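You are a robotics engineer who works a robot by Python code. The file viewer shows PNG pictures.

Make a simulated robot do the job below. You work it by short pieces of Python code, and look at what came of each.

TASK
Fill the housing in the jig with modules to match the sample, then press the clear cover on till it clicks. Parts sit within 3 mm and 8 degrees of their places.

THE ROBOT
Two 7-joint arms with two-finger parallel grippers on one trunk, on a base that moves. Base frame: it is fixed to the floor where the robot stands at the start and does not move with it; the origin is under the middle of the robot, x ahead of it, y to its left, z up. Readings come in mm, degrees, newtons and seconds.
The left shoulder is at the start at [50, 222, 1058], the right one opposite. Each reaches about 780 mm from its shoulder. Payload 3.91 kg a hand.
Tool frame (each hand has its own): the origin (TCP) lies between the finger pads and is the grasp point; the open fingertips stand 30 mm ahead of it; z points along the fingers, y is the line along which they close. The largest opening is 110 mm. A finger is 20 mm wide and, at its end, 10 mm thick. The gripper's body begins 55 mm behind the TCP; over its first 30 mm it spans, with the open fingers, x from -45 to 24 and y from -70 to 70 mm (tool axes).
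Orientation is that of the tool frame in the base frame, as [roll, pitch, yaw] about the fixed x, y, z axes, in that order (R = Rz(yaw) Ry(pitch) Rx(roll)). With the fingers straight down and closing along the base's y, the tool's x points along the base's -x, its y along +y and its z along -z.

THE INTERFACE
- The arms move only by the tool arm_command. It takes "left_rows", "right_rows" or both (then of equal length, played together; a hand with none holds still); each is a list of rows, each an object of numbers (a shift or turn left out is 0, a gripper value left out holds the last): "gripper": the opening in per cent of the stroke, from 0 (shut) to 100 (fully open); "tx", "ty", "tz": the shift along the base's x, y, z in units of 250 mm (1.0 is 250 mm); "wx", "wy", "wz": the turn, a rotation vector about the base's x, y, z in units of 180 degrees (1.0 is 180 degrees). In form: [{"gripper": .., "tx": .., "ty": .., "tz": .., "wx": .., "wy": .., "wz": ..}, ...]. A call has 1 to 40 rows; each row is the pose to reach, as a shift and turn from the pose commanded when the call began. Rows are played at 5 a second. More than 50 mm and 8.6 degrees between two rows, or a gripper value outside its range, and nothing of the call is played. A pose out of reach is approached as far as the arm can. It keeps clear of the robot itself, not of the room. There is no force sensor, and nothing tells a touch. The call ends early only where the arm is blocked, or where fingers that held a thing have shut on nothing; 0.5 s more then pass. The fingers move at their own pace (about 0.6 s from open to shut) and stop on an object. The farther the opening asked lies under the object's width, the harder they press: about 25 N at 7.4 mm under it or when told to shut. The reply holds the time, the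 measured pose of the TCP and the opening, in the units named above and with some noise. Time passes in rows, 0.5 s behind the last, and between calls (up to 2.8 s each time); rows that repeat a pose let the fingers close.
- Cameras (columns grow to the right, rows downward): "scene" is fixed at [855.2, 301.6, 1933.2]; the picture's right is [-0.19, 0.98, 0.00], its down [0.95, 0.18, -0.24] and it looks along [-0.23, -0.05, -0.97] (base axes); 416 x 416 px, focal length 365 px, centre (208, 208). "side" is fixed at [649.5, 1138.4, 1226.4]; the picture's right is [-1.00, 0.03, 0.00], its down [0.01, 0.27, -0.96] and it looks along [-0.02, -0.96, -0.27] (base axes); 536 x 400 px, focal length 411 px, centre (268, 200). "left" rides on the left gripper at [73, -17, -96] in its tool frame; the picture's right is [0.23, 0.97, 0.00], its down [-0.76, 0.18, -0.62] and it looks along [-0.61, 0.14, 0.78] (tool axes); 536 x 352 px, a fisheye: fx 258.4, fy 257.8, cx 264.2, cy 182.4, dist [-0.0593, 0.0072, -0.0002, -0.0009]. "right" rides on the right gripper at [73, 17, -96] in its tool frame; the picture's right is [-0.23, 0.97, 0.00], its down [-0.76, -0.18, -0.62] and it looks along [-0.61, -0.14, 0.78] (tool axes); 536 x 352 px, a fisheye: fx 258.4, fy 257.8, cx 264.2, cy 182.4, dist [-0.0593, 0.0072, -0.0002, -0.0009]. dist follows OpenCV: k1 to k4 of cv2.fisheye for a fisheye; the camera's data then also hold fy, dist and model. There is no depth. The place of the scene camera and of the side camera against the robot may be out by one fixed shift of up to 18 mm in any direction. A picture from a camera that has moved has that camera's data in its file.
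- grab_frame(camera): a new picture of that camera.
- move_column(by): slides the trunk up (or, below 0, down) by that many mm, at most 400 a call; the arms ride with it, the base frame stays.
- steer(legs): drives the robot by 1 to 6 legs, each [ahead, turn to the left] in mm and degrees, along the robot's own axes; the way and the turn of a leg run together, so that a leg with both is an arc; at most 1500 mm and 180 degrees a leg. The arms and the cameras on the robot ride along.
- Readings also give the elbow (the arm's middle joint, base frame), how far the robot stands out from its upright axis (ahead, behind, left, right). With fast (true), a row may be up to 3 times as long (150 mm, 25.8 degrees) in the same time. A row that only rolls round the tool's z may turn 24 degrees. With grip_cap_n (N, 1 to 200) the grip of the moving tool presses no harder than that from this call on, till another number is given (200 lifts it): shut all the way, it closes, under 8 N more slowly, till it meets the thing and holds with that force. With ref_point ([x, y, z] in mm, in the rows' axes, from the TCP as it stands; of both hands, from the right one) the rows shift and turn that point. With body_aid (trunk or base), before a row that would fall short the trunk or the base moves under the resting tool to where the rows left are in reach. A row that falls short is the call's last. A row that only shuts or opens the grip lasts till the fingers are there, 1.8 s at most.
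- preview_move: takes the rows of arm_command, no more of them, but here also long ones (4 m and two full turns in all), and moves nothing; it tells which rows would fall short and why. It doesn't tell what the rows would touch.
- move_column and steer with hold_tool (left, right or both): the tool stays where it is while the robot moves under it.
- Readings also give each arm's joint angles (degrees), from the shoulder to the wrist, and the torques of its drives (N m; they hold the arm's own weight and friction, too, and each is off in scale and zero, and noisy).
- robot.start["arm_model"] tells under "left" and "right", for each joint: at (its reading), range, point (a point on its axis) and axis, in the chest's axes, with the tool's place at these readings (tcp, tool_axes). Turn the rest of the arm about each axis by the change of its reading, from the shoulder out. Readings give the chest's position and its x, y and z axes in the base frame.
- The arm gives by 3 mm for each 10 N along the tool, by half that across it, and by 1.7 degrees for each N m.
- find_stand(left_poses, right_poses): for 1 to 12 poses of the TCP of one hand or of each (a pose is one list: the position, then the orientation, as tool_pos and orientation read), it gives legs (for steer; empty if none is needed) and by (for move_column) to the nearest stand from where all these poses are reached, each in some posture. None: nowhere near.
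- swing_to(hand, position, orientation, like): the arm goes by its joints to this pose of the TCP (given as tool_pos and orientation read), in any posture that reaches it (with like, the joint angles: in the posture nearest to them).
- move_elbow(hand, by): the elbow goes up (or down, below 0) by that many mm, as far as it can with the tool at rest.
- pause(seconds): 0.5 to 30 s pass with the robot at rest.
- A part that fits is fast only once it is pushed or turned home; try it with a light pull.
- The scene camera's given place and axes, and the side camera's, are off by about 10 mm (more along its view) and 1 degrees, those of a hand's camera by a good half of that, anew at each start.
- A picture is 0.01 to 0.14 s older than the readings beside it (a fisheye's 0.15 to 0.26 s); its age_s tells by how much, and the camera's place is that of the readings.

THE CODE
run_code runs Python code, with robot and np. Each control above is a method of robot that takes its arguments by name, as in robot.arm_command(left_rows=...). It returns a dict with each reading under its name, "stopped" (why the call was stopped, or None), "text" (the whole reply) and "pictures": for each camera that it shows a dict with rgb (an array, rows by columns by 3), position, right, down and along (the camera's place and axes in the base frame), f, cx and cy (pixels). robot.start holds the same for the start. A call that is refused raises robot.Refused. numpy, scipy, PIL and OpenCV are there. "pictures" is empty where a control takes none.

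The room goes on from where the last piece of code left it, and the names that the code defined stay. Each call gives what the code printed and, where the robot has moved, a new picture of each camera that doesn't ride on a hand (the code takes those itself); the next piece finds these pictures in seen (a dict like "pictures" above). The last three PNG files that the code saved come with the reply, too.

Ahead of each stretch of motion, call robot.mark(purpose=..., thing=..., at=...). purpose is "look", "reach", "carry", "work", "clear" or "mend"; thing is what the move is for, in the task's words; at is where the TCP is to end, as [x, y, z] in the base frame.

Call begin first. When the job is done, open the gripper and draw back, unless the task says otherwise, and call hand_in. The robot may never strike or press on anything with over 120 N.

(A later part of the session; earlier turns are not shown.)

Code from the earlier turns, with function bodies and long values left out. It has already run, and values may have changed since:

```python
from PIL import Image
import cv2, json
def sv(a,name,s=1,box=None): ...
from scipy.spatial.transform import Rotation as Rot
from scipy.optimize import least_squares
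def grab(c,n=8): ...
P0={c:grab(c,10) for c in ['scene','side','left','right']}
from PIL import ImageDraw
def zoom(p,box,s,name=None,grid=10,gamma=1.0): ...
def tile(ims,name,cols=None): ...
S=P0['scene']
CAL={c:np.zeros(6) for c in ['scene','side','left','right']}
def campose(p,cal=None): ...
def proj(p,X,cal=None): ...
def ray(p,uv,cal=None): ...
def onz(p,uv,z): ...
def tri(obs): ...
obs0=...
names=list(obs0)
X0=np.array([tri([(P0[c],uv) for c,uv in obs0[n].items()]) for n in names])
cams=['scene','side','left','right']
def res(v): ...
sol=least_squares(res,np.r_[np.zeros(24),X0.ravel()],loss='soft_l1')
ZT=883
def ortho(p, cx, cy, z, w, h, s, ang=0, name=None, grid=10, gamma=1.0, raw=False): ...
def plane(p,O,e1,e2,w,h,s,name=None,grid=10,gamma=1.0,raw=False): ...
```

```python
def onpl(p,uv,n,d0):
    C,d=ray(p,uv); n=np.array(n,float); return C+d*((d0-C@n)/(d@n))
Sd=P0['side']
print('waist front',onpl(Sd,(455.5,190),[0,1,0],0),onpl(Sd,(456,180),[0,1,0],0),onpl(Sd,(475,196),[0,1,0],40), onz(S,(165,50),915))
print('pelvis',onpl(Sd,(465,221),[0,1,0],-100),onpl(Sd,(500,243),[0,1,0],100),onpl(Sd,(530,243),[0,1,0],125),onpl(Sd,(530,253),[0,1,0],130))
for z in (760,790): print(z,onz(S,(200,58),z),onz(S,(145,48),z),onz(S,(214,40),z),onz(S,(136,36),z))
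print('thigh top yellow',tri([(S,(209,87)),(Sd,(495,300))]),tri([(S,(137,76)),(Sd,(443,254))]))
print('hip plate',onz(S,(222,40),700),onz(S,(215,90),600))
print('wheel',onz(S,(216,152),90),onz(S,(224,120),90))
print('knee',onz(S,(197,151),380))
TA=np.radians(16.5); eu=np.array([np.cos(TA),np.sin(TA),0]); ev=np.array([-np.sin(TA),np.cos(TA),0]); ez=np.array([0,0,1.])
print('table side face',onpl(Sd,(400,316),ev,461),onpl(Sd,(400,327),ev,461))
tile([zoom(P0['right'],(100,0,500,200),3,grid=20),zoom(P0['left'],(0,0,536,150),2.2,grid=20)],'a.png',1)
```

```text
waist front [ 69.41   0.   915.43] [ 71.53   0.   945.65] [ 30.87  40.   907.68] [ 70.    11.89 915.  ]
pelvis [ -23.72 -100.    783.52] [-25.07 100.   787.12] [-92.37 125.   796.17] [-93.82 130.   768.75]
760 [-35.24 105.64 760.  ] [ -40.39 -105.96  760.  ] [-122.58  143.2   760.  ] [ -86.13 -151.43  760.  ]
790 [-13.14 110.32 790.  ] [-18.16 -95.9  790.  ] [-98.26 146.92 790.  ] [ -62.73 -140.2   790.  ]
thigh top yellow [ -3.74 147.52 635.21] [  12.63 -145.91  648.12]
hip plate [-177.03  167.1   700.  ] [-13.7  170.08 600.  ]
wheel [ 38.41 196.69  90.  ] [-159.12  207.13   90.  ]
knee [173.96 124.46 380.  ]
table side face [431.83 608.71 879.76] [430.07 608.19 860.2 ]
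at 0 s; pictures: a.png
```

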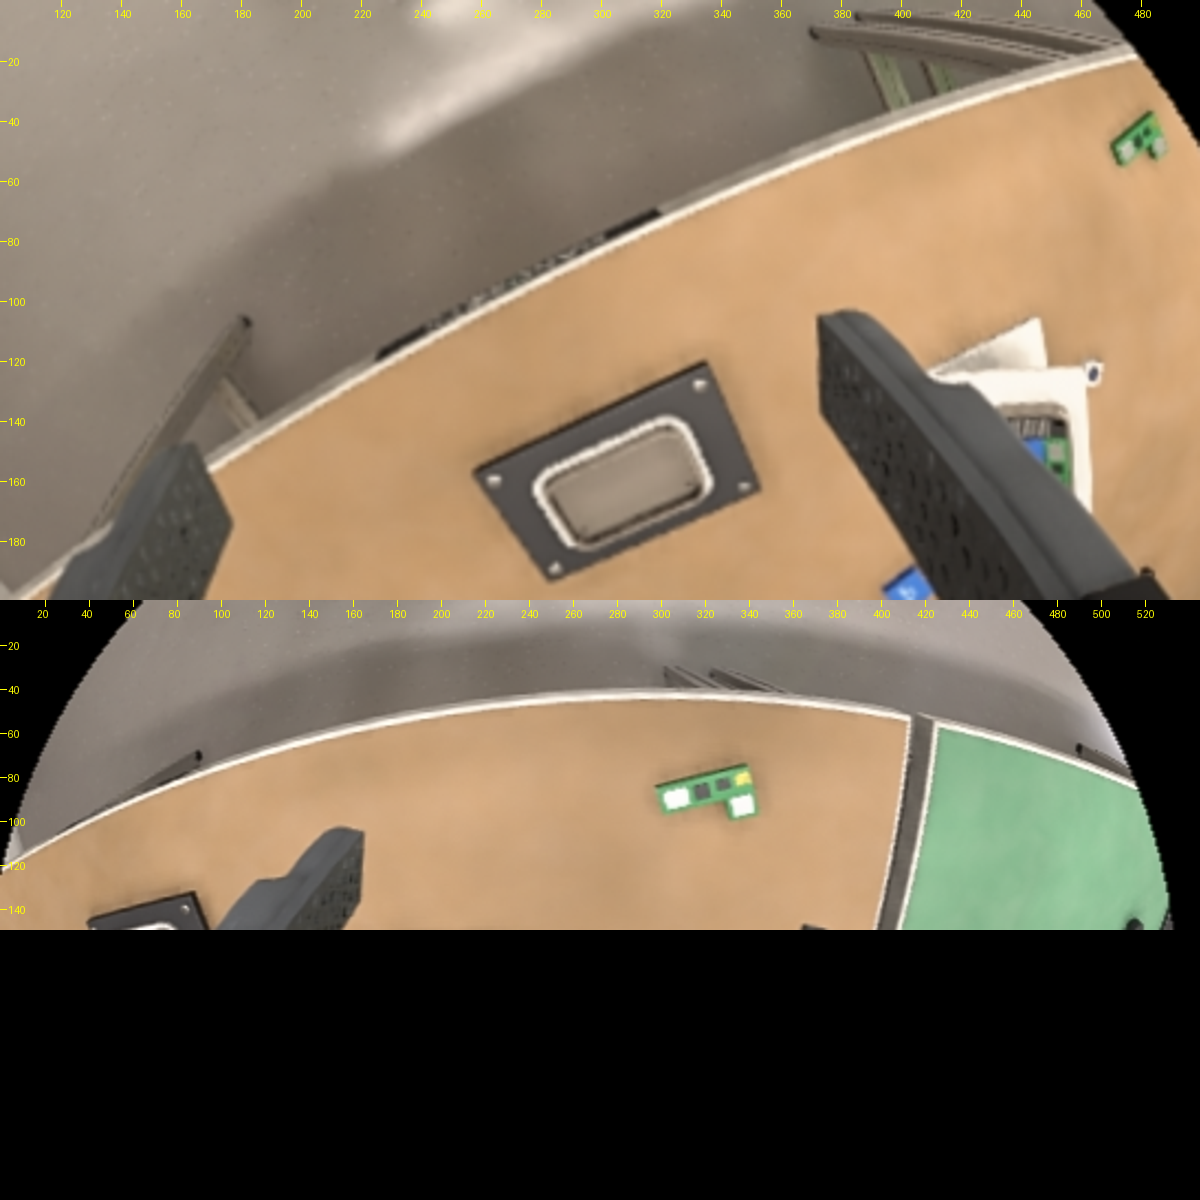

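```python
AM=robot.start['arm_model']
def fk(q,h='left'):
    m=AM[h]; T=np.eye(4); pts=[]
    for i in range(7):
        a=np.array(m['axis'][i],float);a/=np.linalg.norm(a); p=np.array(m['point'][i]); pts.append(T[:3,:3]@p+T[:3,3])
        R=Rot.from_rotvec(a*np.radians(q[i]-m['at'][i])).as_matrix(); A=np.eye(4);A[:3,:3]=R;A[:3,3]=p-R@p; T=T@A
    return T[:3,:3]@np.array(m['tcp'])+T[:3,3], T[:3,:3]@np.array(m['tool_axes']).T, np.array(pts)
q0=np.array(AM['left']['at'])
for e in (2,10,20,30,40,60,120,130,140,144):
    q=q0.copy();q[3]=e;_,_,pt=fk(q);print(e,np.linalg.norm(pt[5]-pt[1]).round(1),end='; ')
print()
def Rdown(yaw):  # yaw 0: camera on the -x side, closing along y
    return Rot.from_euler('z',yaw,degrees=True).as_matrix()@np.diag([-1.,1,-1])
def UV(u,v,z=0): return u*eu+v*ev+z*ez
def toUV(p): return np.array([p@eu,p@ev,p[2]])
last=robot.start
def Rof(r,h='left'): return Rot.from_euler('xyz',r[h+'_orientation'],degrees=True).as_matrix()
def row(p0,R0,p,R,g=None):
    d=(np.array(p)-p0)/250; w=Rot.from_matrix(R@R0.T).as_rotvec()/np.pi
    o=dict(tx=d[0],ty=d[1],tz=d[2],wx=w[0],wy=w[1],wz=w[2]); o={k:float(v) for k,v in o.items()}
    if g is not None: o['gripper']=float(np.clip(g/110*100,0,100))
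    return o
def prev_stand(u,v,rel,poses,dz=0):
    c=UV(u,v,dz); hd=rel+16.5; Rz=Rot.from_euler('z',-hd,degrees=True).as_matrix()
    rows=[row(np.array(last['left_tool_pos']),Rof(last),Rz@(UV(a,b,z)-c),Rdown(y+16.5-hd)) for a,b,z,y in poses]
    return robot.preview_move(left_rows=rows)
r=prev_stand(380,-10,-35,[(604,-173,1000,0),(604,-173,925,0),(604,-173,1000,0),(1089,68,1000,-90),(1089,68,930,-90),(1089,68,1000,-90),(604,-173,1000,-90),(604,-173,925,-90)])
print(r)
print(prev_stand(380,-10,-35,[(692,217,1030,0),(692,217,917,0)])['text'])
print(prev_stand(380,-10,-35,[(1012,311,1000,0),(1012,311,917,0)])['text'])
for y in (-180,-135,90,135,179): print(y,prev_stand(380,-10,-35,[(604,-173,1000,y/2),(604,-173,925,y)])['text'])
```

```text
2 586.2; 10 586.9; 20 583.6; 30 576.0; 40 564.0; 60 527.2; 120 327.5; 130 283.9; 140 238.0; 144 219.2; 
{'stopped': None, 'text': 'left hand would fall short: row 1, 2, 3, 4, 7, 8 (row 1: joint 2 at its end (1 is at the shoulder); short by 97.0 mm and 8.0 degrees; another posture of the arm reaches the last pose; with body_aid the robot looks for a place from which the rows are in reach)', 'left hand would fall short': 'row 1, 2, 3, 4, 7, 8 (row 1: joint 2 at its end (1 is at the shoulder); short by 97.0 mm and 8.0 degrees; another posture of the arm reaches the last pose; with body_aid the robot looks for a place from which the rows are in reach)', 'pictures': {}}
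left hand would fall short: row 2 (row 2: joint 4 at its end (1 is at the shoulder); short by 101.0 mm and 0.0 degrees; the last pose is in reach with the trunk moved by -100.0 mm; with body_aid the robot looks for a place from which the rows are in reach)
every row is in reach
-180 left hand would fall short: row 1, 2 (row 1: joint 2 at its end (1 is at the shoulder); short by 98.0 mm and 13.0 degrees; another posture of the arm reaches the last pose; with body_aid the robot looks for a place from which the rows are in reach)
-135 left hand would fall short: row 1, 2 (row 1: joint 2 at its end (1 is at the shoulder); short by 98.0 mm and 8.0 degrees; another posture of the arm reaches the last pose; with body_aid the robot looks for a place from which the rows are in reach)
90 left hand would fall short: row 1, 2 (row 1: joint 2 at its end (1 is at the shoulder); short by 97.0 mm and 19.0 degrees; another posture of the arm reaches the last pose; with body_aid the robot looks for a place from which the rows are in reach)
135 left hand would fall short: row 1, 2 (row 1: joint 2 at its end (1 is at the shoulder); short by 98.0 mm and 24.0 degrees; another posture of the arm reaches the last pose; with body_aid the robot looks for a place from which the rows are in reach)
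179 left hand would fall short: row 1, 2 (row 1: joint 2, 7 at its end (1 is at the shoulder); short by 103.0 mm and 32.0 degrees; another posture of the arm reaches the last pose; with body_aid the robot looks for a place from which the rows are in reach)
at 0 s; pictures: scene, side
```

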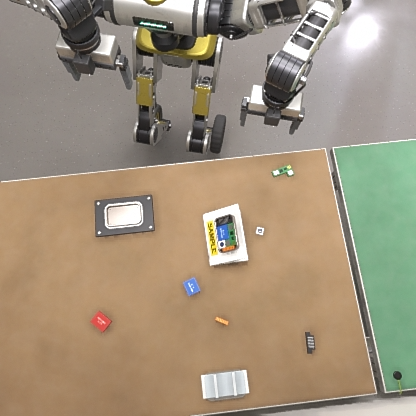

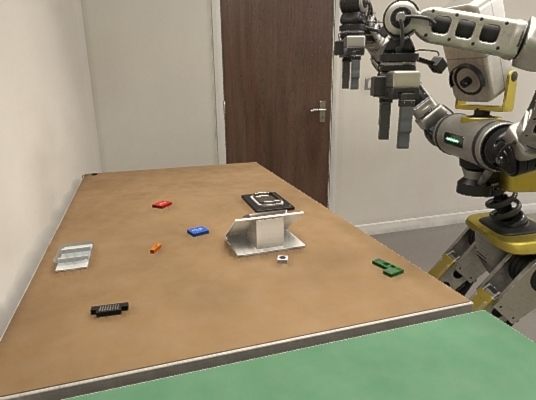

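```python
rng=np.random.default_rng(0)
def ik(p,R,h='left',q0=None,wm=0.02):
    lim=np.array(AM[h]['range']); mid=lim.mean(1); half=(lim[:,1]-lim[:,0])/2
    def f(q):
        a,B,pt=fk(q,h)
        m=np.minimum(q-lim[:,0],lim[:,1]-q)
        return np.r_[(a-p),200*Rot.from_matrix(B@R.T).as_rotvec(),1.0*np.exp(-m/12)]
    s=least_squares(f,np.clip(q0,lim[:,0]+1,lim[:,1]-1),bounds=(lim[:,0],lim[:,1]),max_nfev=60)
    q=s.x; return q,np.linalg.norm(s.fun[:6]),np.minimum(q-lim[:,0],lim[:,1]-q).min(),fk(q,h)[2][3]
def chestpose(st,P):
    u,v,rel,dz=st; a,b,z,y=P
    c=UV(u,v,1058+dz); hd=rel+16.5; Rz=Rot.from_euler('z',-hd,degrees=True).as_matrix()
    return Rz@(UV(a,b,z)-c),Rdown(y+16.5-hd)
seeds={'A':q0,'B':np.array([130,40,-110,100,130,-100,20.]),'C':np.array([70,40,-60,100,130,-100,20.]),'D':np.array([120,40,100,100,-50,100,-120.]),'E':np.array([120,40,100,100,50,100,120.])}
for P_ in [(604,-173,925,0),(604,-173,1020,0),(1089,68,930,-90),(1012,311,917,0)]:
    print(P_)
    for k,s in seeds.items(): print(' ',k,*ik(*chestpose((380,-10,-35,0),P_),q0=s))
# map with the present posture (robot frame)
for z in (920,1010):
  print('z',z)
  for x in (250,300,350,400,450,500,550):
    s=''
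    for y in (300,250,200,150,100,50,0,-50,-100):
        t=robot.preview_move(left_rows=[row(np.array(last['left_tool_pos']),Rof(last),[405,445,920],Rdown(0)),row(np.array(last['left_tool_pos']),Rof(last),[x,y,z],Rdown(20))])['text']
        s+=' ok ' if t.startswith('every') else ' '+(t.split('joint ')[1][:2] if 'joint' in t else '??')+' '
    print(x,s)
```

```text
(604, -173, 925, 0)
  A [-66.   147.    81.   131.84 107.15 -67.99 130.93] 64.07555181476643 2.842170943040401e-14 [289.08 367.79 103.01]
  B [ 132.94    8.43 -113.92  120.33  123.96  -58.82  127.85] 0.0024454289513919703 23.66785266322408 [272.93 247.77 196.51]
  C [115.36  13.64 -99.46 120.33 110.23 -75.38 137.  ] 0.005301944865759607 23.66695028827192 [316.91 273.26 122.97]
  D [ 133.11  -23.    147.     97.28   55.81   96.45 -172.  ] 256.6020835473994 3.552713678800501e-15 [264.47 115.87 177.94]
  E [150.44 -23.   147.   144.    72.55  76.49 130.81] 226.81611909805284 3.552713678800501e-15 [201.76 115.87 233.73]
(604, -173, 1020, 0)
  A [-56.79 147.    89.98 125.32 122.48 -76.8  127.03] 61.107271804627246 4.320099833421409e-12 [267.91 367.59 142.62]
  B [132.93  14.97 -98.54 113.34 130.02 -78.42 125.92] 0.0058436556065429275 30.656093006412505 [266.21 279.99 197.18]
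  C [129.57  15.36 -95.4  113.34 127.54 -81.04 128.06] 0.00011684328969185941 30.65597553508279 [276.42 281.88 184.77]
  D [ 156.19  -23.    147.    105.17   49.83  102.1  -172.  ] 242.81819685305862 3.552713678800501e-15 [177.55 115.87 247.77]
  E [170.   -23.   147.   138.91  56.85  83.51 150.65] 229.06255440313123 3.552713678800501e-15 [114.73 115.87 271.05]
(1089, 68, 930, -90)
  A [-59.34 138.48  29.97  49.1  132.67 -79.3  -63.86] 0.016869046369756373 6.657361927533579 [256.18 412.02 102.11]
  B [ 108.26   49.45 -114.62   49.08  105.74  -89.89  -57.93] 0.00043043085905719456 25.114484357384498 [249.4  436.55  57.12]
  C [ 105.38   50.18 -107.95   49.08  101.31  -91.89  -57.45] 0.010837064278055452 23.108653502286757 [249.43 438.62  48.55]
  D [104.62   3.85 106.26  49.02  67.73  87.05  74.82] 0.006961475386628216 26.84985770765119 [337.48 261.25  69.25]
  E [107.94   5.06 113.89  49.02  59.76  83.78  76.43] 0.00014959944516513868 28.060289675898694 [332.98 266.57  83.16]
(1012, 311, 917, 0)
  A [-23.24  89.69  33.41  72.7   86.66 -99.62  17.27] 0.002509869494412853 15.378964460462186 [ 69.   519.86   2.  ]
  B [ 26.49  90.6  -17.49  72.71  87.83 -98.75  17.31] 0.015813740971241743 16.25488878976799 [ 68.33 519.85   5.95]
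  C [ 11.99  92.57  -5.77  72.7   90.55 -96.7   17.34] 0.009540986297433976 18.303648653179195 [ 67.09 519.6   15.2 ]
  D [ 170.     52.03  147.     81.33  -41.06   58.33 -172.  ] 21.264856964740204 2.842170943040401e-14 [ 96.74 463.46 169.03]
  E [114.99  20.75 105.14  72.65  59.57  75.76 128.69] 5.1949563870153606e-05 39.2425695349765 [298.26 345.6  110.02]
z 920
250  ok  4   4   ok  ok  1,  1,  1,  1, 
300  ok  ok  ok  ok  ok  1,  1,  1,  1, 
350  ok  ok  ok  ok  ok  1,  1,  1,  1, 
400  ok  ok  ok  ok  1,  1,  1,  1,  1, 
450  ok  ok  ok  ok  1,  1,  1,  1,  1, 
500  ok  ok  ok  1,  1,  1,  1,  1,  1, 
550  ok  ok  1,  1,  1,  1,  1,  1,  1, 
z 1010
250  ok  ok  ok  ok  ok  2   2   2   1, 
300  ok  ok  ok  ok  ok  2   2   1,  1, 
350  ok  ok  ok  ok  ok  1,  1,  1,  1, 
400  ok  ok  ok  ok  1,  1,  1,  1,  1, 
450  ok  ok  ok  ok  1,  1,  1,  1,  1, 
500  ok  ok  ok  1,  1,  1,  1,  1,  1, 
550  ok  ok  1,  1,  1,  1,  1,  1,  1,
at 0 s; pictures: scene, side
```

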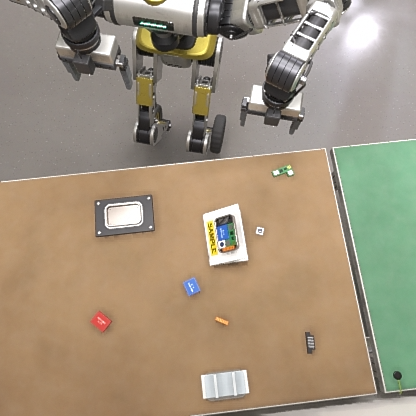

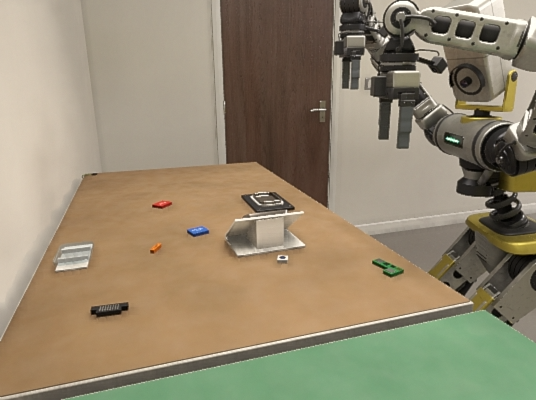

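```python
L=P0['left']
gc=onz(L,[(297.3,85),(339.6,74.8),(345,97),(331.3,100),(301,97.3)],889.5); print(gc)
print(np.degrees(np.arctan2(*(gc[1]-gc[0])[[1,0]])),np.linalg.norm(gc[1]-gc[0]),np.linalg.norm(gc[1]-gc[2]),np.linalg.norm(gc[4]-gc[0]))
ortho(L,404,446,889.5,90,70,8,123,'a.png')
tp=np.array([403,446,1000.])
for s in ([60,75,-45,80,100,-100,50],[90,70,-70,80,100,-100,50],[110,70,-95,80,100,-100,50],[130,60,-120,80,110,-100,50]):
    q,e,m,el=ik(tp-[0,0,1058],Rdown(33),q0=np.array(s,float)); print(q,e,m,el)
    print(np.array([np.r_[fk(q0+(q-q0)*t)[0]+[0,0,1058],np.degrees(np.arccos(-fk(q0+(q-q0)*t)[1][2,2].clip(-1,1)))] for t in (.25,.5,.75)]))
for st,PP in [((285,20,-15,0),[(604,-173,925,0),(604,-173,1030,0),(692,217,917,-15),(692,217,1030,-15),(692,217,917,-105),(829,3,917,-70)]),((375,-20,-35,0),[(604,-173,925,0),(604,-213,925,-90),(604,-133,925,-90),(829,3,917,-70),(929,78,917,-30),(1012,311,917,-90),(1089,68,930,-90),(1089,68,1000,-90)])]:
    print(st)
    for P_ in PP: print(P_,*ik(*chestpose(st,P_),q0=seeds['B']))
```

```text
[[411.29 411.09 889.5 ]
 [378.9  463.93 889.5 ]
 [408.58 483.21 889.5 ]
 [419.37 464.98 889.5 ]
 [427.82 421.32 889.5 ]]
121.50270101629687 61.97615005945174 35.387047002542616 19.43584249523551
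[ 138.45   72.96 -124.96   91.21  103.19 -101.63   48.41] 0.002157482197974412 13.368484261175823 [126.72 501.95  69.43]
[[ 310.03  507.2  1100.82    9.58]
 [ 304.64  523.58  999.13   20.24]
 [ 365.07  465.32  958.25   18.99]]
[ 138.45   72.96 -124.96   91.21  103.19 -101.63   48.41] 0.002157482468748681 13.368484835928001 [126.72 501.95  69.43]
[[ 310.03  507.2  1100.82    9.58]
 [ 304.64  523.58  999.13   20.24]
 [ 365.07  465.32  958.25   18.99]]
[ 138.45   72.96 -124.96   91.21  103.19 -101.63   48.41] 0.002157539864121607 13.368383294996093 [126.72 501.95  69.43]
[[ 310.03  507.2  1100.82    9.58]
 [ 304.64  523.58  999.13   20.24]
 [ 365.06  465.32  958.25   18.99]]
[ 138.45   72.96 -124.96   91.21  103.19 -101.63   48.41] 0.0021575266102427508 13.36840444160849 [126.72 501.95  69.43]
[[ 310.03  507.2  1100.82    9.58]
 [ 304.64  523.58  999.13   20.24]
 [ 365.07  465.32  958.25   18.99]]
(285, 20, -15, 0)
(604, -173, 925, 0) [ 111.94   -4.62 -101.73   87.07  113.01  -78.54  102.08] 0.010268693414875763 18.377193996528728 [325.18 178.74 106.54]
(604, -173, 1030, 0) [123.98  -4.68 -97.29  79.16 125.17 -87.53  95.83] 0.0013284549355406549 18.31548876880691 [295.99 178.17 162.85]
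(692, 217, 917, -15) [ 120.98   73.67 -113.97  125.18  100.23  -90.04   49.72] 0.0011197081902335063 18.816929520953238 [140.9  502.67  45.2 ]
(692, 217, 1030, -15) [ 145.35   66.49 -121.17  116.55  117.19  -99.64   46.51] 0.0015322512210708395 15.35900047548904 [134.83 488.29 104.72]
(692, 217, 917, -105) [ 120.97   73.65 -113.97  125.18  100.24  -90.04  -40.27] 0.0011195349010327408 18.817686892021882 [140.96 502.64  45.22]
(829, 3, 917, -70) [ 107.93   22.79 -110.35   73.86  109.66  -82.44   -8.21] 0.00012725773251044665 32.5588181559973 [320.05 320.24  80.18]
(375, -20, -35, 0)
(604, -173, 925, 0) [ 134.46    9.97 -115.34  122.38  124.43  -57.66  126.96] 0.010455262062484129 21.61988790742828 [267.35 255.94 201.46]
(604, -213, 925, -90) [ 114.96    9.84 -100.47  113.12  110.91  -75.55   43.31] 0.00012216927272581441 30.881155227987065 [320.38 253.74 121.93]
(604, -133, 925, -90) [ 119.19   21.41 -101.31  131.08  111.14  -72.8    48.71] 0.0029128520187031363 12.921500264420217 [300.   312.62 135.25]
(829, 3, 917, -70) [ 119.36   68.46 -113.37  122.29  101.03  -88.02   16.47] 0.0006931829638012332 21.709361533678617 [163.93 492.29  55.1 ]
(929, 78, 917, -30) [ 119.43   76.35 -114.9   103.87   97.38  -92.09   31.17] 0.00047285588617005406 22.90716850175731 [130.58 507.13  35.89]
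(1012, 311, 917, -90) [ 111.34   89.56 -101.62   69.68   86.75  -99.16  -75.16] 0.0017064185603146026 15.84094987457324 [ 71.78 519.65   4.26]
(1089, 68, 930, -90) [ 107.96   49.58 -114.65   47.01  105.74  -90.12  -60.06] 0.00046071304508947617 24.87616928435112 [249.24 437.01  55.92]
(1089, 68, 1000, -90) [ 116.2    44.45 -120.85   39.18  110.64  -96.97  -64.02] 0.0016205554502455284 18.026510751129493 [255.86 418.38  90.  ]
at 0 s; pictures: a.png
```

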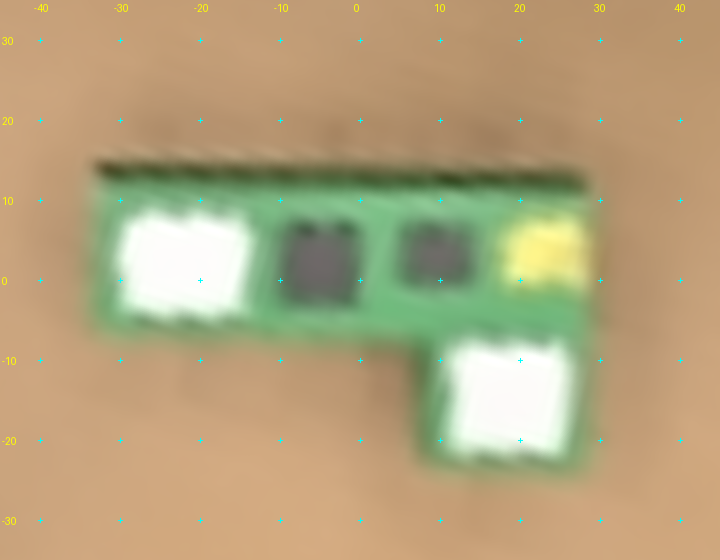

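```python
LOG=[]
def upd(r,show=True):
    global last
    last=r; LOG.append({k:v for k,v in r.items() if k!='pictures'})
    if show: print({k:r[k] for k in ['stopped','t','left_tool_pos','left_orientation','left_width','left_joint angles','left_joint torques','robot x, y, heading','chest position'] if k in r})
    return r
robot.mark(purpose='reach',thing='green board module',at=[403,442,916])
r=upd(robot.swing_to(hand='left',position=[403,442,1030],orientation=[180,0,-148],like=[125,72,-110,91,95,-106,48]))
print(r['text'])
CMD={'left':[np.array([403,442,1030.]),Rdown(32)],'right':[np.array(robot.start['right_tool_pos']),Rdown(0)]}
V={}
def snap(key,c='left',n=10):
    p=grab(c,n); 
    if c in('left','right'):
        p['tp']=np.array(last[c+'_tool_pos']);p['tR']=Rof(last,c);p['w']=last[c+'_width'];p['cmd']=[a.copy() for a in CMD[c]]
    V[key]=p; return p
for c in('left','right'):
    P0[c]['tp']=np.array(robot.start[c+'_tool_pos']);P0[c]['tR']=Rof(robot.start,c);P0[c]['w']=110
V['L0']=P0['left']
p=snap('g1')
for q in (P0['left'],p):
    print(q['tR'].T@(q['position']-q['tp']), Rot.from_matrix(q['tR'].T@campose(q,np.zeros(6))[1]).as_euler('xyz',degrees=True))
zoom(p,(0,0,536,352),2,'a.png',grid=50)
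```

```text
{'stopped': None, 't': 5.1, 'left_tool_pos': [404.1, 442.0, 1030.8], 'left_orientation': [-180.0, -0.1, -148.2], 'left_width': 110.1, 'left_joint angles': [124.2, 72.7, -102.1, 88.7, 99.9, -110.8, 48.5], 'left_joint torques': [8.16, -6.72, 4.91, -0.28, 0.04, -0.17, -0.09], 'robot x, y, heading': [-0.5, -0.7, 0.2], 'chest position': [-1.1, 0.0, 1059.0]}
t: 5.1
left_tool_pos: [404.1, 442.0, 1030.8]
left_orientation: [-180.0, -0.1, -148.2]
left_width: 110.1
left_joint angles: [124.2, 72.7, -102.1, 88.7, 99.9, -110.8, 48.5]
left_joint torques: [8.16, -6.72, 4.91, -0.28, 0.04, -0.17, -0.09]
left_elbow: [144.0, 501.2, 1115.8]
right_tool_pos: [403.1, -28.5, 1226.4]
right_orientation: [-180.0, -0.1, -180.0]
right_width: 109.9
right_joint angles: [139.4, 5.2, -98.0, 54.0, -46.2, 115.2, -124.6]
right_joint torques: [7.69, 3.53, 3.87, -2.86, 0.12, 0.04, 0.02]
right_elbow: [246.1, -227.5, 1279.5]
trunk travel left (down, up): [-300.0, 183.0]
robot x, y, heading: [-0.5, -0.7, 0.2]
stands out: [453.0, 293.0, 558.0, 297.0]
chest position: [-1.1, 0.0, 1059.0]
chest axes: [[1.0, 0.0, 0.0], [0.0, 1.0, 0.0], [0.0, 0.0, 1.0]]
[ 73.79 -15.47 -96.86] [-38.39   0.08  76.89]
[ 74.02 -16.45 -97.17] [-38.47  -0.23  76.84]
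at 5 s; pictures: scene, side, a.png
```

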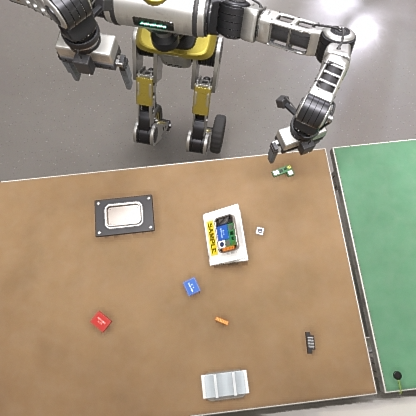

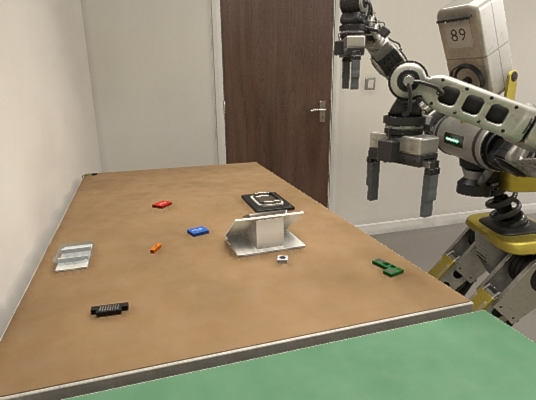

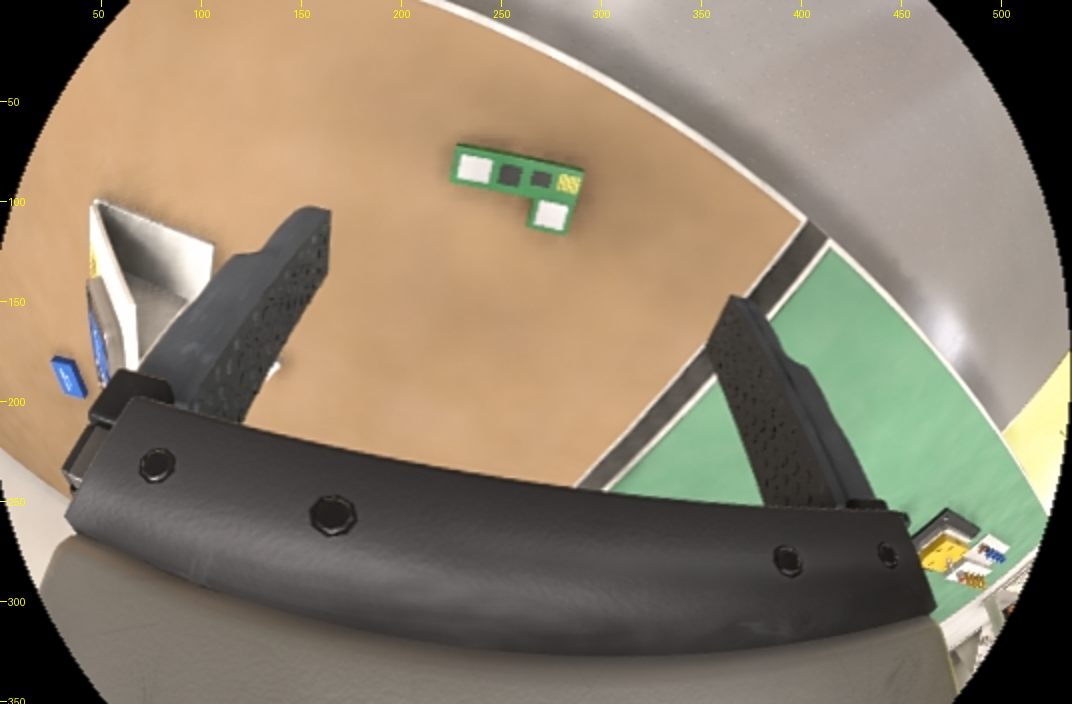

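```python
p=V['g1']
print(p['position'],p['right'],p['along'])
print('vs cmd',Rdown(32).T@(p['position']-CMD['left'][0]), Rot.from_matrix(Rdown(32).T@campose(p,np.zeros(6))[1]).as_euler('xyz',degrees=True))
for q,rr in ((P0['left'],robot.start),(p,last)):
    a,B,_=fk(rr['left_joint angles']); a=a+rr['chest position']
    print('vs fk',a,B.T@(q['position']-a), Rot.from_matrix(B.T@campose(q,np.zeros(6))[1]).as_euler('xyz',degrees=True))
pr=grab('right',1);print(pr['position'],P0['right']['position'],(pr['along']-P0['right']['along'])*57.3)
def marks(im,box,s,uvs,col='red',line=False):
    d=ImageDraw.Draw(im); pts=[((u-box[0]+.5)*s,(v-box[1]+.5)*s) for u,v in uvs]
    if line: d.line(pts,fill=col)
    else:
        for X,Y in pts: d.line([(X-3,Y),(X+3,Y)],fill=col); d.line([(X,Y-3),(X,Y+3)],fill=col)
    return im
F=np.array([[x,y,z] for x in(10,-10) for y in(-55,55,-65,65) for z in(30,15,0)])
uv=proj(p,p['tp']+F@p['tR'].T,np.zeros(6))
b1=(110,90,180,180);b2=(340,135,410,225)
tile([marks(zoom(p,b,10,gamma=.6),b,10,uv) for b in (b1,b2)],'a.png')
zoom(p,(215,60,305,125),12,'b.png')
```

```text
[ 350.   389.1 1128.1] [-0.71  0.71 -0.  ] [ 0.44  0.44 -0.78]
vs cmd [ 72.98 -16.78 -98.1 ] [-38.37  -0.21  77.04]
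vs fk [ 393.14  358.72 1134.77] [ 72.72 -15.7  -95.17] [-38.55  -0.01  76.82]
vs fk [ 402.13  441.99 1031.27] [ 72.28 -17.65 -96.72] [-38.46  -0.17  76.78]
[ 331.   -12.  1324.1] [ 330.9  -12.  1324.1] [0.   0.01 0.  ]
at 5 s; pictures: a.png, b.png
```

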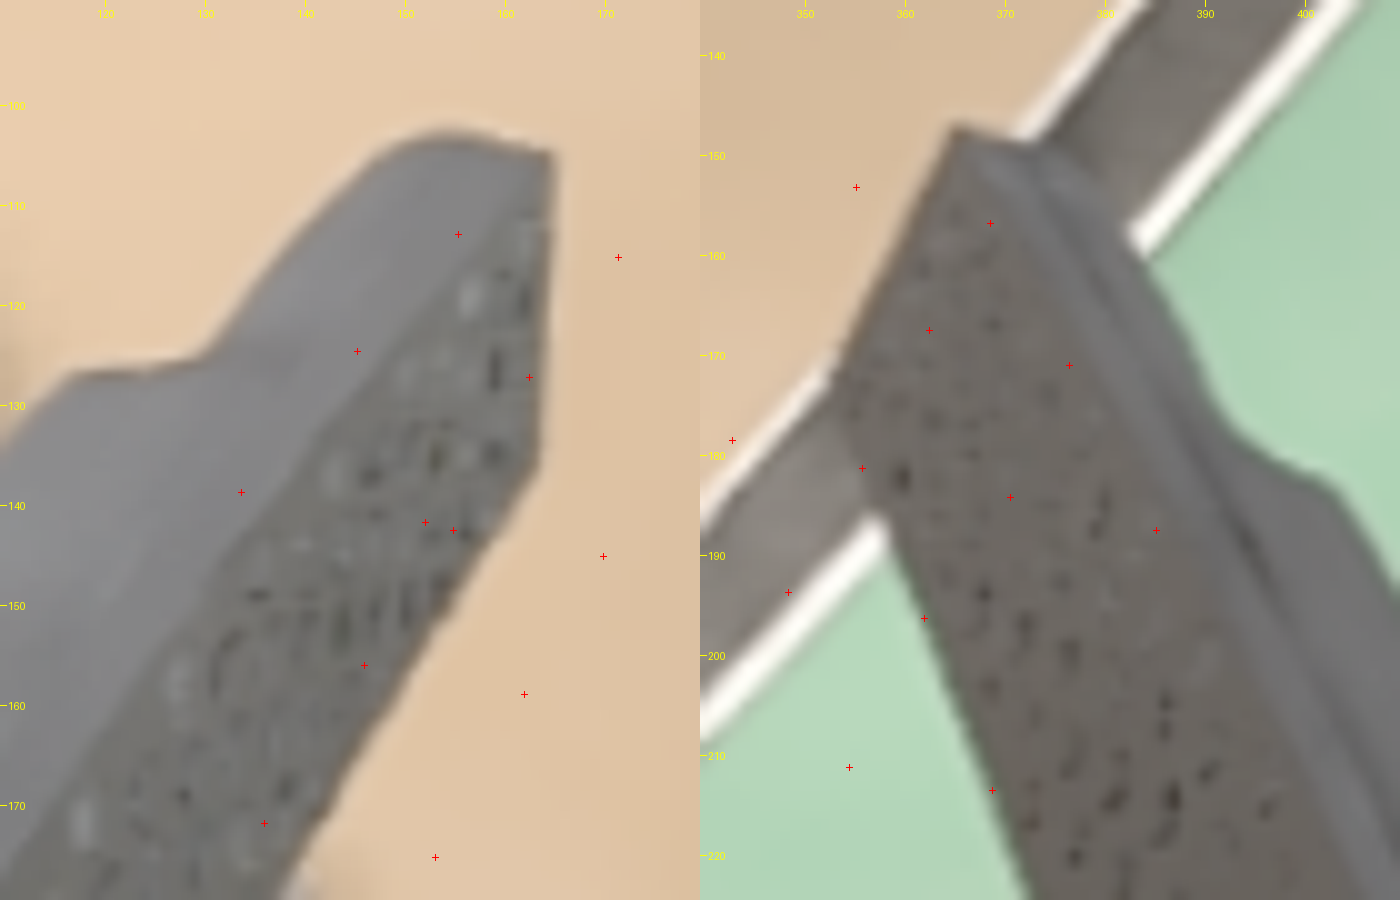

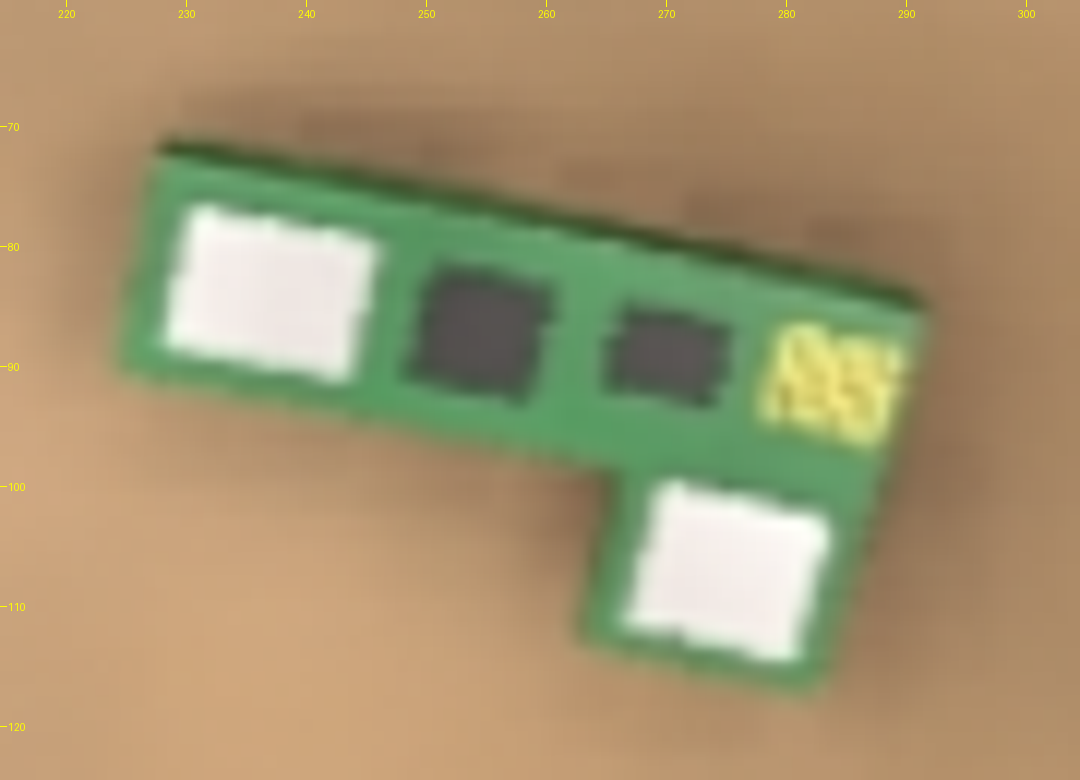

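```python
V['sd1']=grab('side',4);V['sc1']=grab('scene',4)
tile([zoom(V['sd1'],(355,165,445,285),7),zoom(P0['side'],(335,55,425,160),7),zoom(V['sc1'],(255,105,345,190),7),zoom(p,(15,90,125,210),6)],'a.png',2)
def cent(p,uv,rad,score,thr=.5):
    x0,y0=int(round(uv[0])),int(round(uv[1])); a=p['rgb'][y0-rad:y0+rad+1,x0-rad:x0+rad+1].astype(np.float32)
    s=8; A=cv2.resize(score(a).astype(np.float32),None,fx=s,fy=s,interpolation=cv2.INTER_LINEAR)
    c=A.shape[0]//2; hi=np.median(A[c-10:c+10,c-10:c+10]); lo=np.percentile(A,35)
    m=(A>lo+thr*(hi-lo)).astype(np.uint8); n,lab=cv2.connectedComponents(m); yy,xx=np.nonzero(lab==lab[c,c])
    return np.array([(xx.mean()+.5)/s-.5+x0-rad,(yy.mean()+.5)/s-.5+y0-rad]),len(xx)/s/s
wh=lambda a:a[...,2]; dk=lambda a:-a[...,1]
print(cent(p,(237,84),14,wh),cent(p,(275,107),14,wh),cent(p,(254,87),8,dk),cent(p,(270,89),7,dk))
print(cent(L,(307,90),10,wh),cent(L,(337,93),10,wh),cent(L,(318.6,86.5),5,dk),cent(L,(328,83),5,dk))
C,d=ray(p,[(165,104.7),(163.3,136.3),(364.8,146.6),(352,173)],np.zeros(6))
Ct=p['tR'].T@(C-p['tp']);dt=d@p['tR']
for z in (30,25,20): print(Ct+dt*((z-Ct[2])/dt[:,2])[:,None])
```

```text
(array([236.89,  83.93]), 191.40625) (array([275.24, 107.14]), 179.421875) (array([254.43,  87.17]), 104.078125) (array([270.1 ,  89.15]), 69.34375)
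(array([307.22,  89.66]), 87.8125) (array([337.17,  92.82]), 80.453125) (array([318.65,  86.58]), 44.71875) (array([328.33,  83.27]), 29.671875)
[[ 15.99 -59.26  30.  ]
 [ -4.61 -59.43  30.  ]
 [ 16.14  59.17  30.  ]
 [ -4.33  59.36  30.  ]]
[[ 18.27 -57.57  25.  ]
 [ -1.52 -57.74  25.  ]
 [ 18.42  56.2   25.  ]
 [ -1.25  56.38  25.  ]]
[[ 20.55 -55.89  20.  ]
 [  1.57 -56.05  20.  ]
 [ 20.69  53.23  20.  ]
 [  1.83  53.4   20.  ]]
at 5 s; pictures: a.png
```

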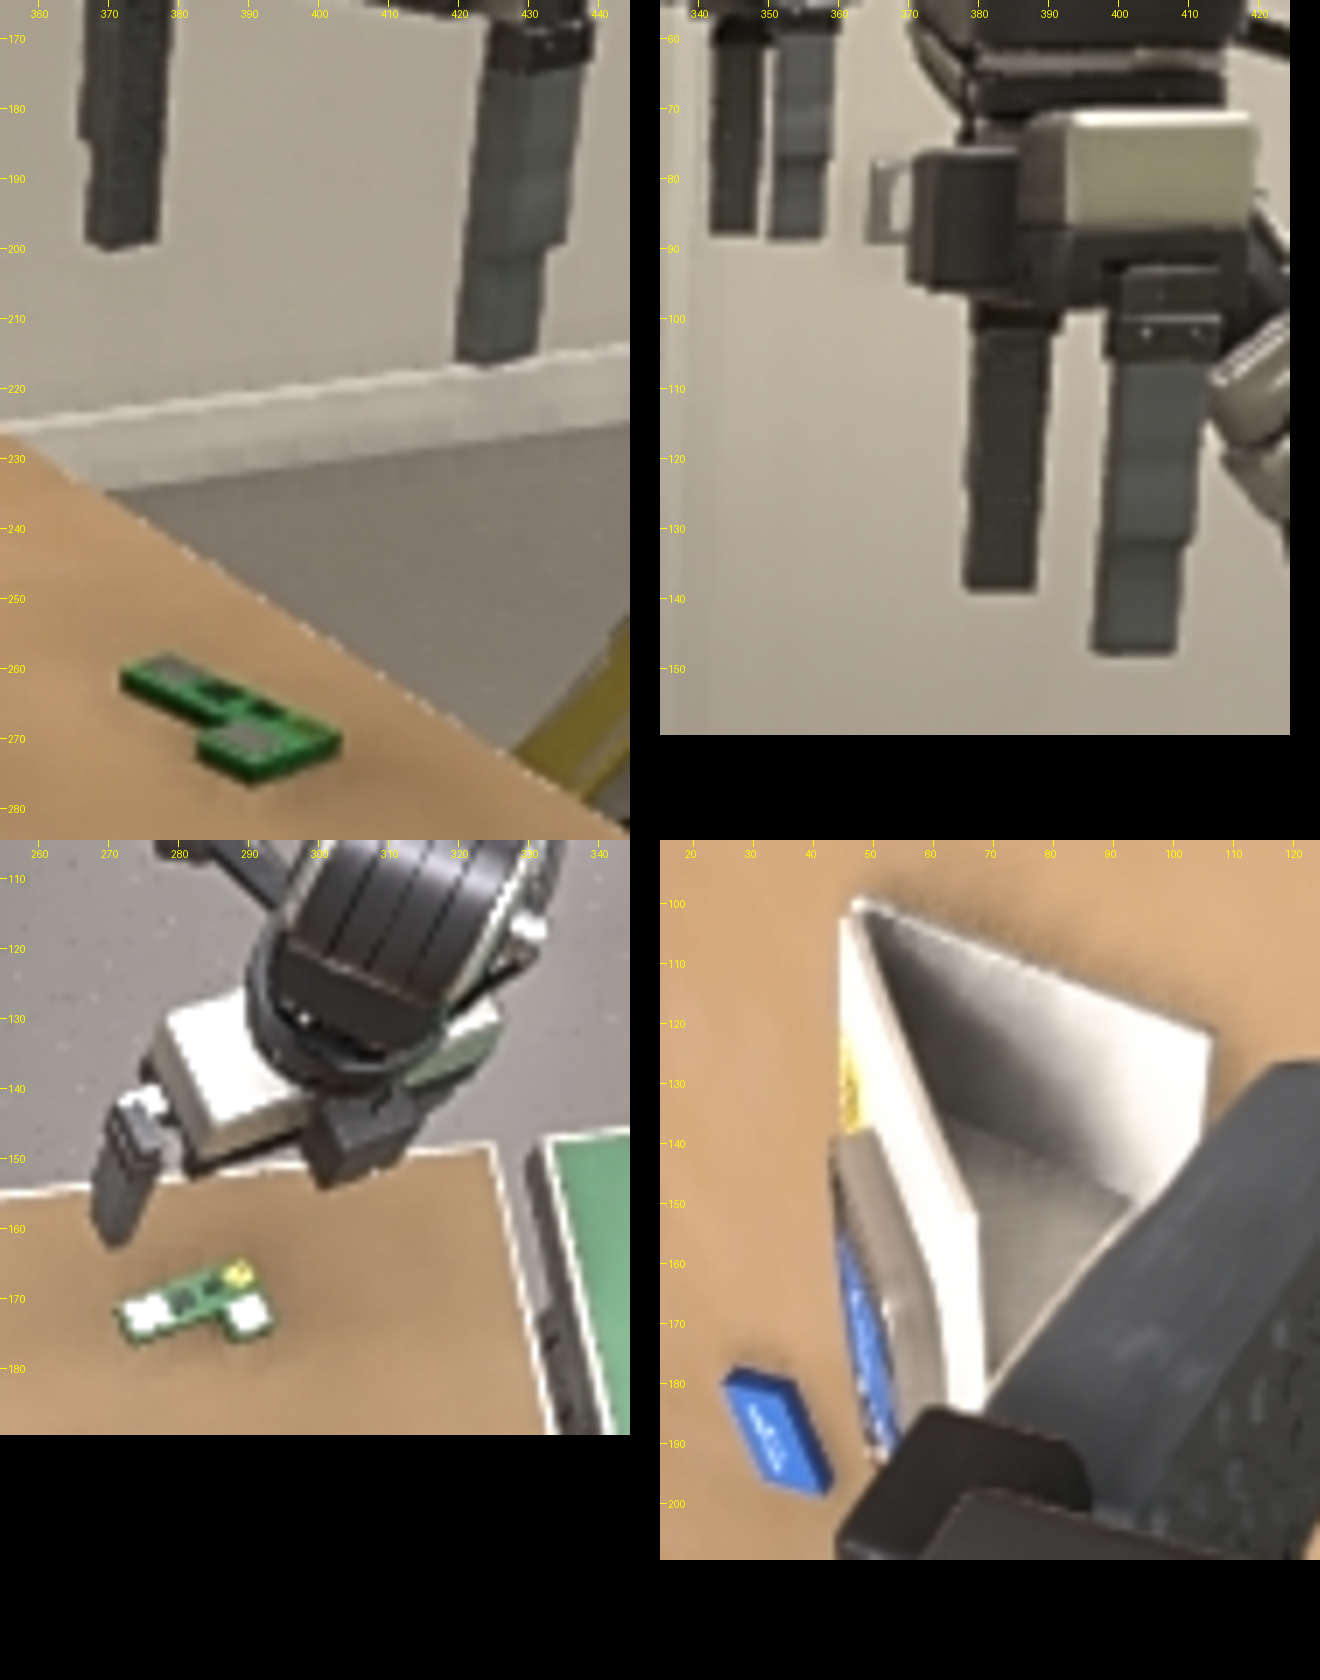

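```python
MT={'left':(np.array([73.3,-16.7,-96.4]),Rot.from_euler('xyz',[-38.45,0,76.87],degrees=True).as_matrix()),
    'right':(np.array([73.3,16.7,-96.4]),Rot.from_euler('xyz',[-38.45,0,103.13],degrees=True).as_matrix())}
def tool(p):
    q={k:v for k,v in p.items() if k!='adj'}
    C,R=campose(p,np.zeros(6)); t,M=MT[p['name']]; Rt=R@M.T; return C-Rt@t,Rt
V['scene']=P0['scene'];V['side']=P0['side'];V['R0']=P0['right']
ren={'left':'L0','right':'R0','scene':'scene','side':'side'}
OBS={n:{ren[c]:uv for c,uv in o.items()} for n,o in obs0.items() if n!='s2'}
OBS['g1'].update(g1=(236.89,83.93),L0=(307.22,89.66));OBS['g2'].update(g1=(275.24,107.14),L0=(337.17,92.82));OBS['g3'].update(g1=(254.43,87.17))
OBS['g4']=dict(g1=(270.1,89.15),L0=(328.33,83.27))
OBS['blue']['g1']=(32.4,189.3);OBS['s3']['g1']=(106.8,121.8)
# tool-fixed points: (view seeing, view giving the tool pose, point in the tool frame, uv, sd)
TOB=[('g1','g1',[10,-55,30],(165,104.7),.5),('g1','g1',[-10,-55,30],(163.3,136.3),.5),('g1','g1',[10,55,30],(364.8,146.6),.5),('g1','g1',[-10,55,30],(352,173),.7),
 ('side','L0',[0,-55,30],(382.8,139.2),.6),('side','L0',[0,61,30],(402,148.2),.6),('side','R0',[0,-55,30],(344.8,88.2),.6),('side','R0',[0,61,30],(353.7,88.8),.6),
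 ('side','g1',[0,-55,30],(373.2,200),.7),('side','g1',[0,61,30],(426.3,216.5),.8)]
FG=np.array([9.5,0.])  # visible half width of the tip, extra half gap
def fpt(X,FG_):
    X=np.array(X,float); return np.array([X[0]/10*FG_[0],X[1]+np.sign(X[1])*FG_[1],X[2]])
PTS={}
def BA(verbose=True):
    global FG
    names=[n for n in OBS if len(OBS[n])>1]; X0=np.array([tri([(V[c],uv) for c,uv in OBS[n].items()]) for n in names])
    byv={}
    for i,n in enumerate(names):
        for c,uv in OBS[n].items(): byv.setdefault(c,[]).append((i,*uv,SD.get(n,.5)))
    byv={c:np.array(a) for c,a in byv.items()}
    tl={b:tool(V[b]) for a,b,*_ in TOB}
    def res(v):
        cal={c:v[6*i:6*i+6] for i,c in enumerate(cams)}; X=v[26:].reshape(-1,3); r=[]
        for c,a in byv.items():
            sd=a[:,3:4] if V[c]['name'] in('left','right') else .6
            r.append(((proj(V[c],X[a[:,0].astype(int)],cal[V[c]['name']])-a[:,1:3])/sd).ravel())
        for a,b,Xt,uv,sd in TOB:
            t,R=tl[b]; r.append((proj(V[a],t+R@fpt(Xt,v[24:26]),cal[V[a]['name']])-uv)/sd)
        for c in cams:
            r.append(cal[c]/(np.array([12,12,18,.8,.8,.8]) if c in('scene','side') else np.array([4,4,9,.5,.5,.5])))
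        r.append((v[24:26]-[10,0])/[1,.7])
        return np.concatenate(r)
    sol=least_squares(res,np.r_[np.concatenate([CAL[c] for c in cams]),FG,X0.ravel()],loss='soft_l1')
    cov=np.sqrt(np.diag(np.linalg.pinv(sol.jac.T@sol.jac)))
    for i,c in enumerate(cams): CAL[c]=sol.x[6*i:6*i+6]; print(c,CAL[c],cov[6*i:6*i+6])
    FG=sol.x[24:26]; print('FG',FG,cov[24:26],'rms',np.sqrt(np.mean(sol.fun**2)))
    for n,x,s in zip(names,sol.x[26:].reshape(-1,3),cov[26:].reshape(-1,3)):
        PTS[n]=x
        if verbose is True or (verbose and n.startswith(verbose)): print(n,x,s,' '.join('%s(%.1f,%.1f)'%(c,*(proj(V[c],x)-uv)) for c,uv in OBS[n].items()))
    print(' '.join('%s(%.1f,%.1f)'%(a,*(proj(V[a],tl[b][0]+tl[b][1]@fpt(Xt,FG))-uv)) for a,b,Xt,uv,sd in TOB))
SD={'g1':.2,'g2':.2,'g3':.2,'g4':.2}
BA()
tile([zoom(V['R0'],(140,135,200,195),10,gamma=.6),zoom(V['R0'],(360,90,420,150),10,gamma=.6)],'a.png')
```

```text
scene [ -3.17 -12.31  12.76   1.09   0.13   0.19] [ 8.1  13.3   6.89  0.72  0.43  0.23]
side [10.48  1.19 -8.57 -0.75 -1.11  0.8 ] [4.18 3.27 5.23 0.2  0.26 0.28]
left [-1.58 -0.72 11.03 -1.54  0.07 -0.1 ] [0.51 0.41 1.31 0.17 0.17 0.15]
right [ 3.59  0.47 14.03 -0.42  0.2  -0.18] [4.12 3.25 3.83 0.4  0.39 0.25]
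FG [9.71 0.54] [0.21 0.53] rms 0.6041386244270481
j1 [618.41 -72.16 892.89] [2.78 3.88 3.73] scene(-0.2,-0.0) R0(0.1,-0.0)
j2 [576.4   69.27 890.86] [2.16 2.6  2.96] scene(0.1,0.6) R0(0.2,0.1) L0(-0.3,-0.2)
j3 [658.91  94.14 893.3 ] [2.66 2.66 3.1 ] scene(-0.1,0.0) R0(0.0,-0.0)
j4 [701.48 -46.18 893.38] [3.16 3.76 3.5 ] scene(0.1,0.0) R0(-0.0,0.0)
cam [610.16 405.45 892.28] [1.92 1.19 1.92] scene(-0.0,-0.3) side(-0.4,-0.2) L0(0.2,-0.4) R0(-0.1,0.3)
g1 [425.65 426.6  890.38] [0.7  0.49 1.75] scene(0.2,0.0) side(0.3,-0.0) L0(-0.1,0.0) g1(0.0,0.0)
g2 [417.51 468.8  890.61] [0.63 0.64 1.74] scene(0.0,0.1) side(-0.0,0.0) L0(0.1,0.0) g1(-0.0,-0.1)
g3 [416.7  440.43 890.49] [0.64 0.52 1.79] scene(-0.0,-0.0) side(-0.7,-0.1) L0(0.0,0.1) g1(0.0,-0.1)
blue [800.87 242.08 893.26] [3.23 2.17 2.25] scene(-0.3,-0.3) side(-0.1,-0.1) g1(0.2,0.1)
or [874.19 341.09 893.56] [3.63 2.45 2.83] scene(-0.0,-0.3) side(-0.2,0.0)
red [936.37  21.37 894.15] [4.22 3.99 3.65] scene(-0.0,-0.1) side(-0.1,0.0)
blk [884.66 583.25 894.75] [3.8  2.86 2.84] scene(0.0,0.2) side(0.1,0.0)
s1 [560.25 328.3  959.38] [1.54 1.03 1.59] scene(0.3,0.1) side(0.3,0.2) L0(-0.1,0.3) R0(-0.2,-0.2)
s3 [557.13 338.9  888.5 ] [1.8  1.25 2.04] side(0.8,0.8) L0(-0.6,0.0) R0(-0.0,-0.5) g1(-0.0,0.6)
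s4 [699.32 386.18 890.68] [2.65 1.54 2.44] side(-0.5,-0.5) L0(0.2,-0.4)
jc2 [561.89  74.98 890.4 ] [2.01 2.62 2.4 ] scene(-0.1,0.0) side(0.3,0.1) R0(0.0,0.1)
jc3 [665.49 106.89 893.52] [2.51 2.58 2.51] scene(-0.2,-0.1) side(0.4,0.4) R0(0.1,0.3)
jc4 [715.21 -53.91 892.45] [3.04 3.87 2.86] scene(0.1,0.2) side(-0.0,-0.3) R0(-0.1,-0.1)
g4 [408.93 453.19 886.31] [1.52 1.67 6.11] g1(0.0,-0.0) L0(-0.0,0.0)
g1(-0.3,0.1) g1(0.2,0.1) g1(0.1,-0.1) g1(-0.5,-0.4) side(1.0,0.2) side(0.4,0.4) side(-0.4,-0.2) side(-0.8,0.1) side(0.3,-0.3) side(-0.9,-0.7)
at 5 s; pictures: a.png
```

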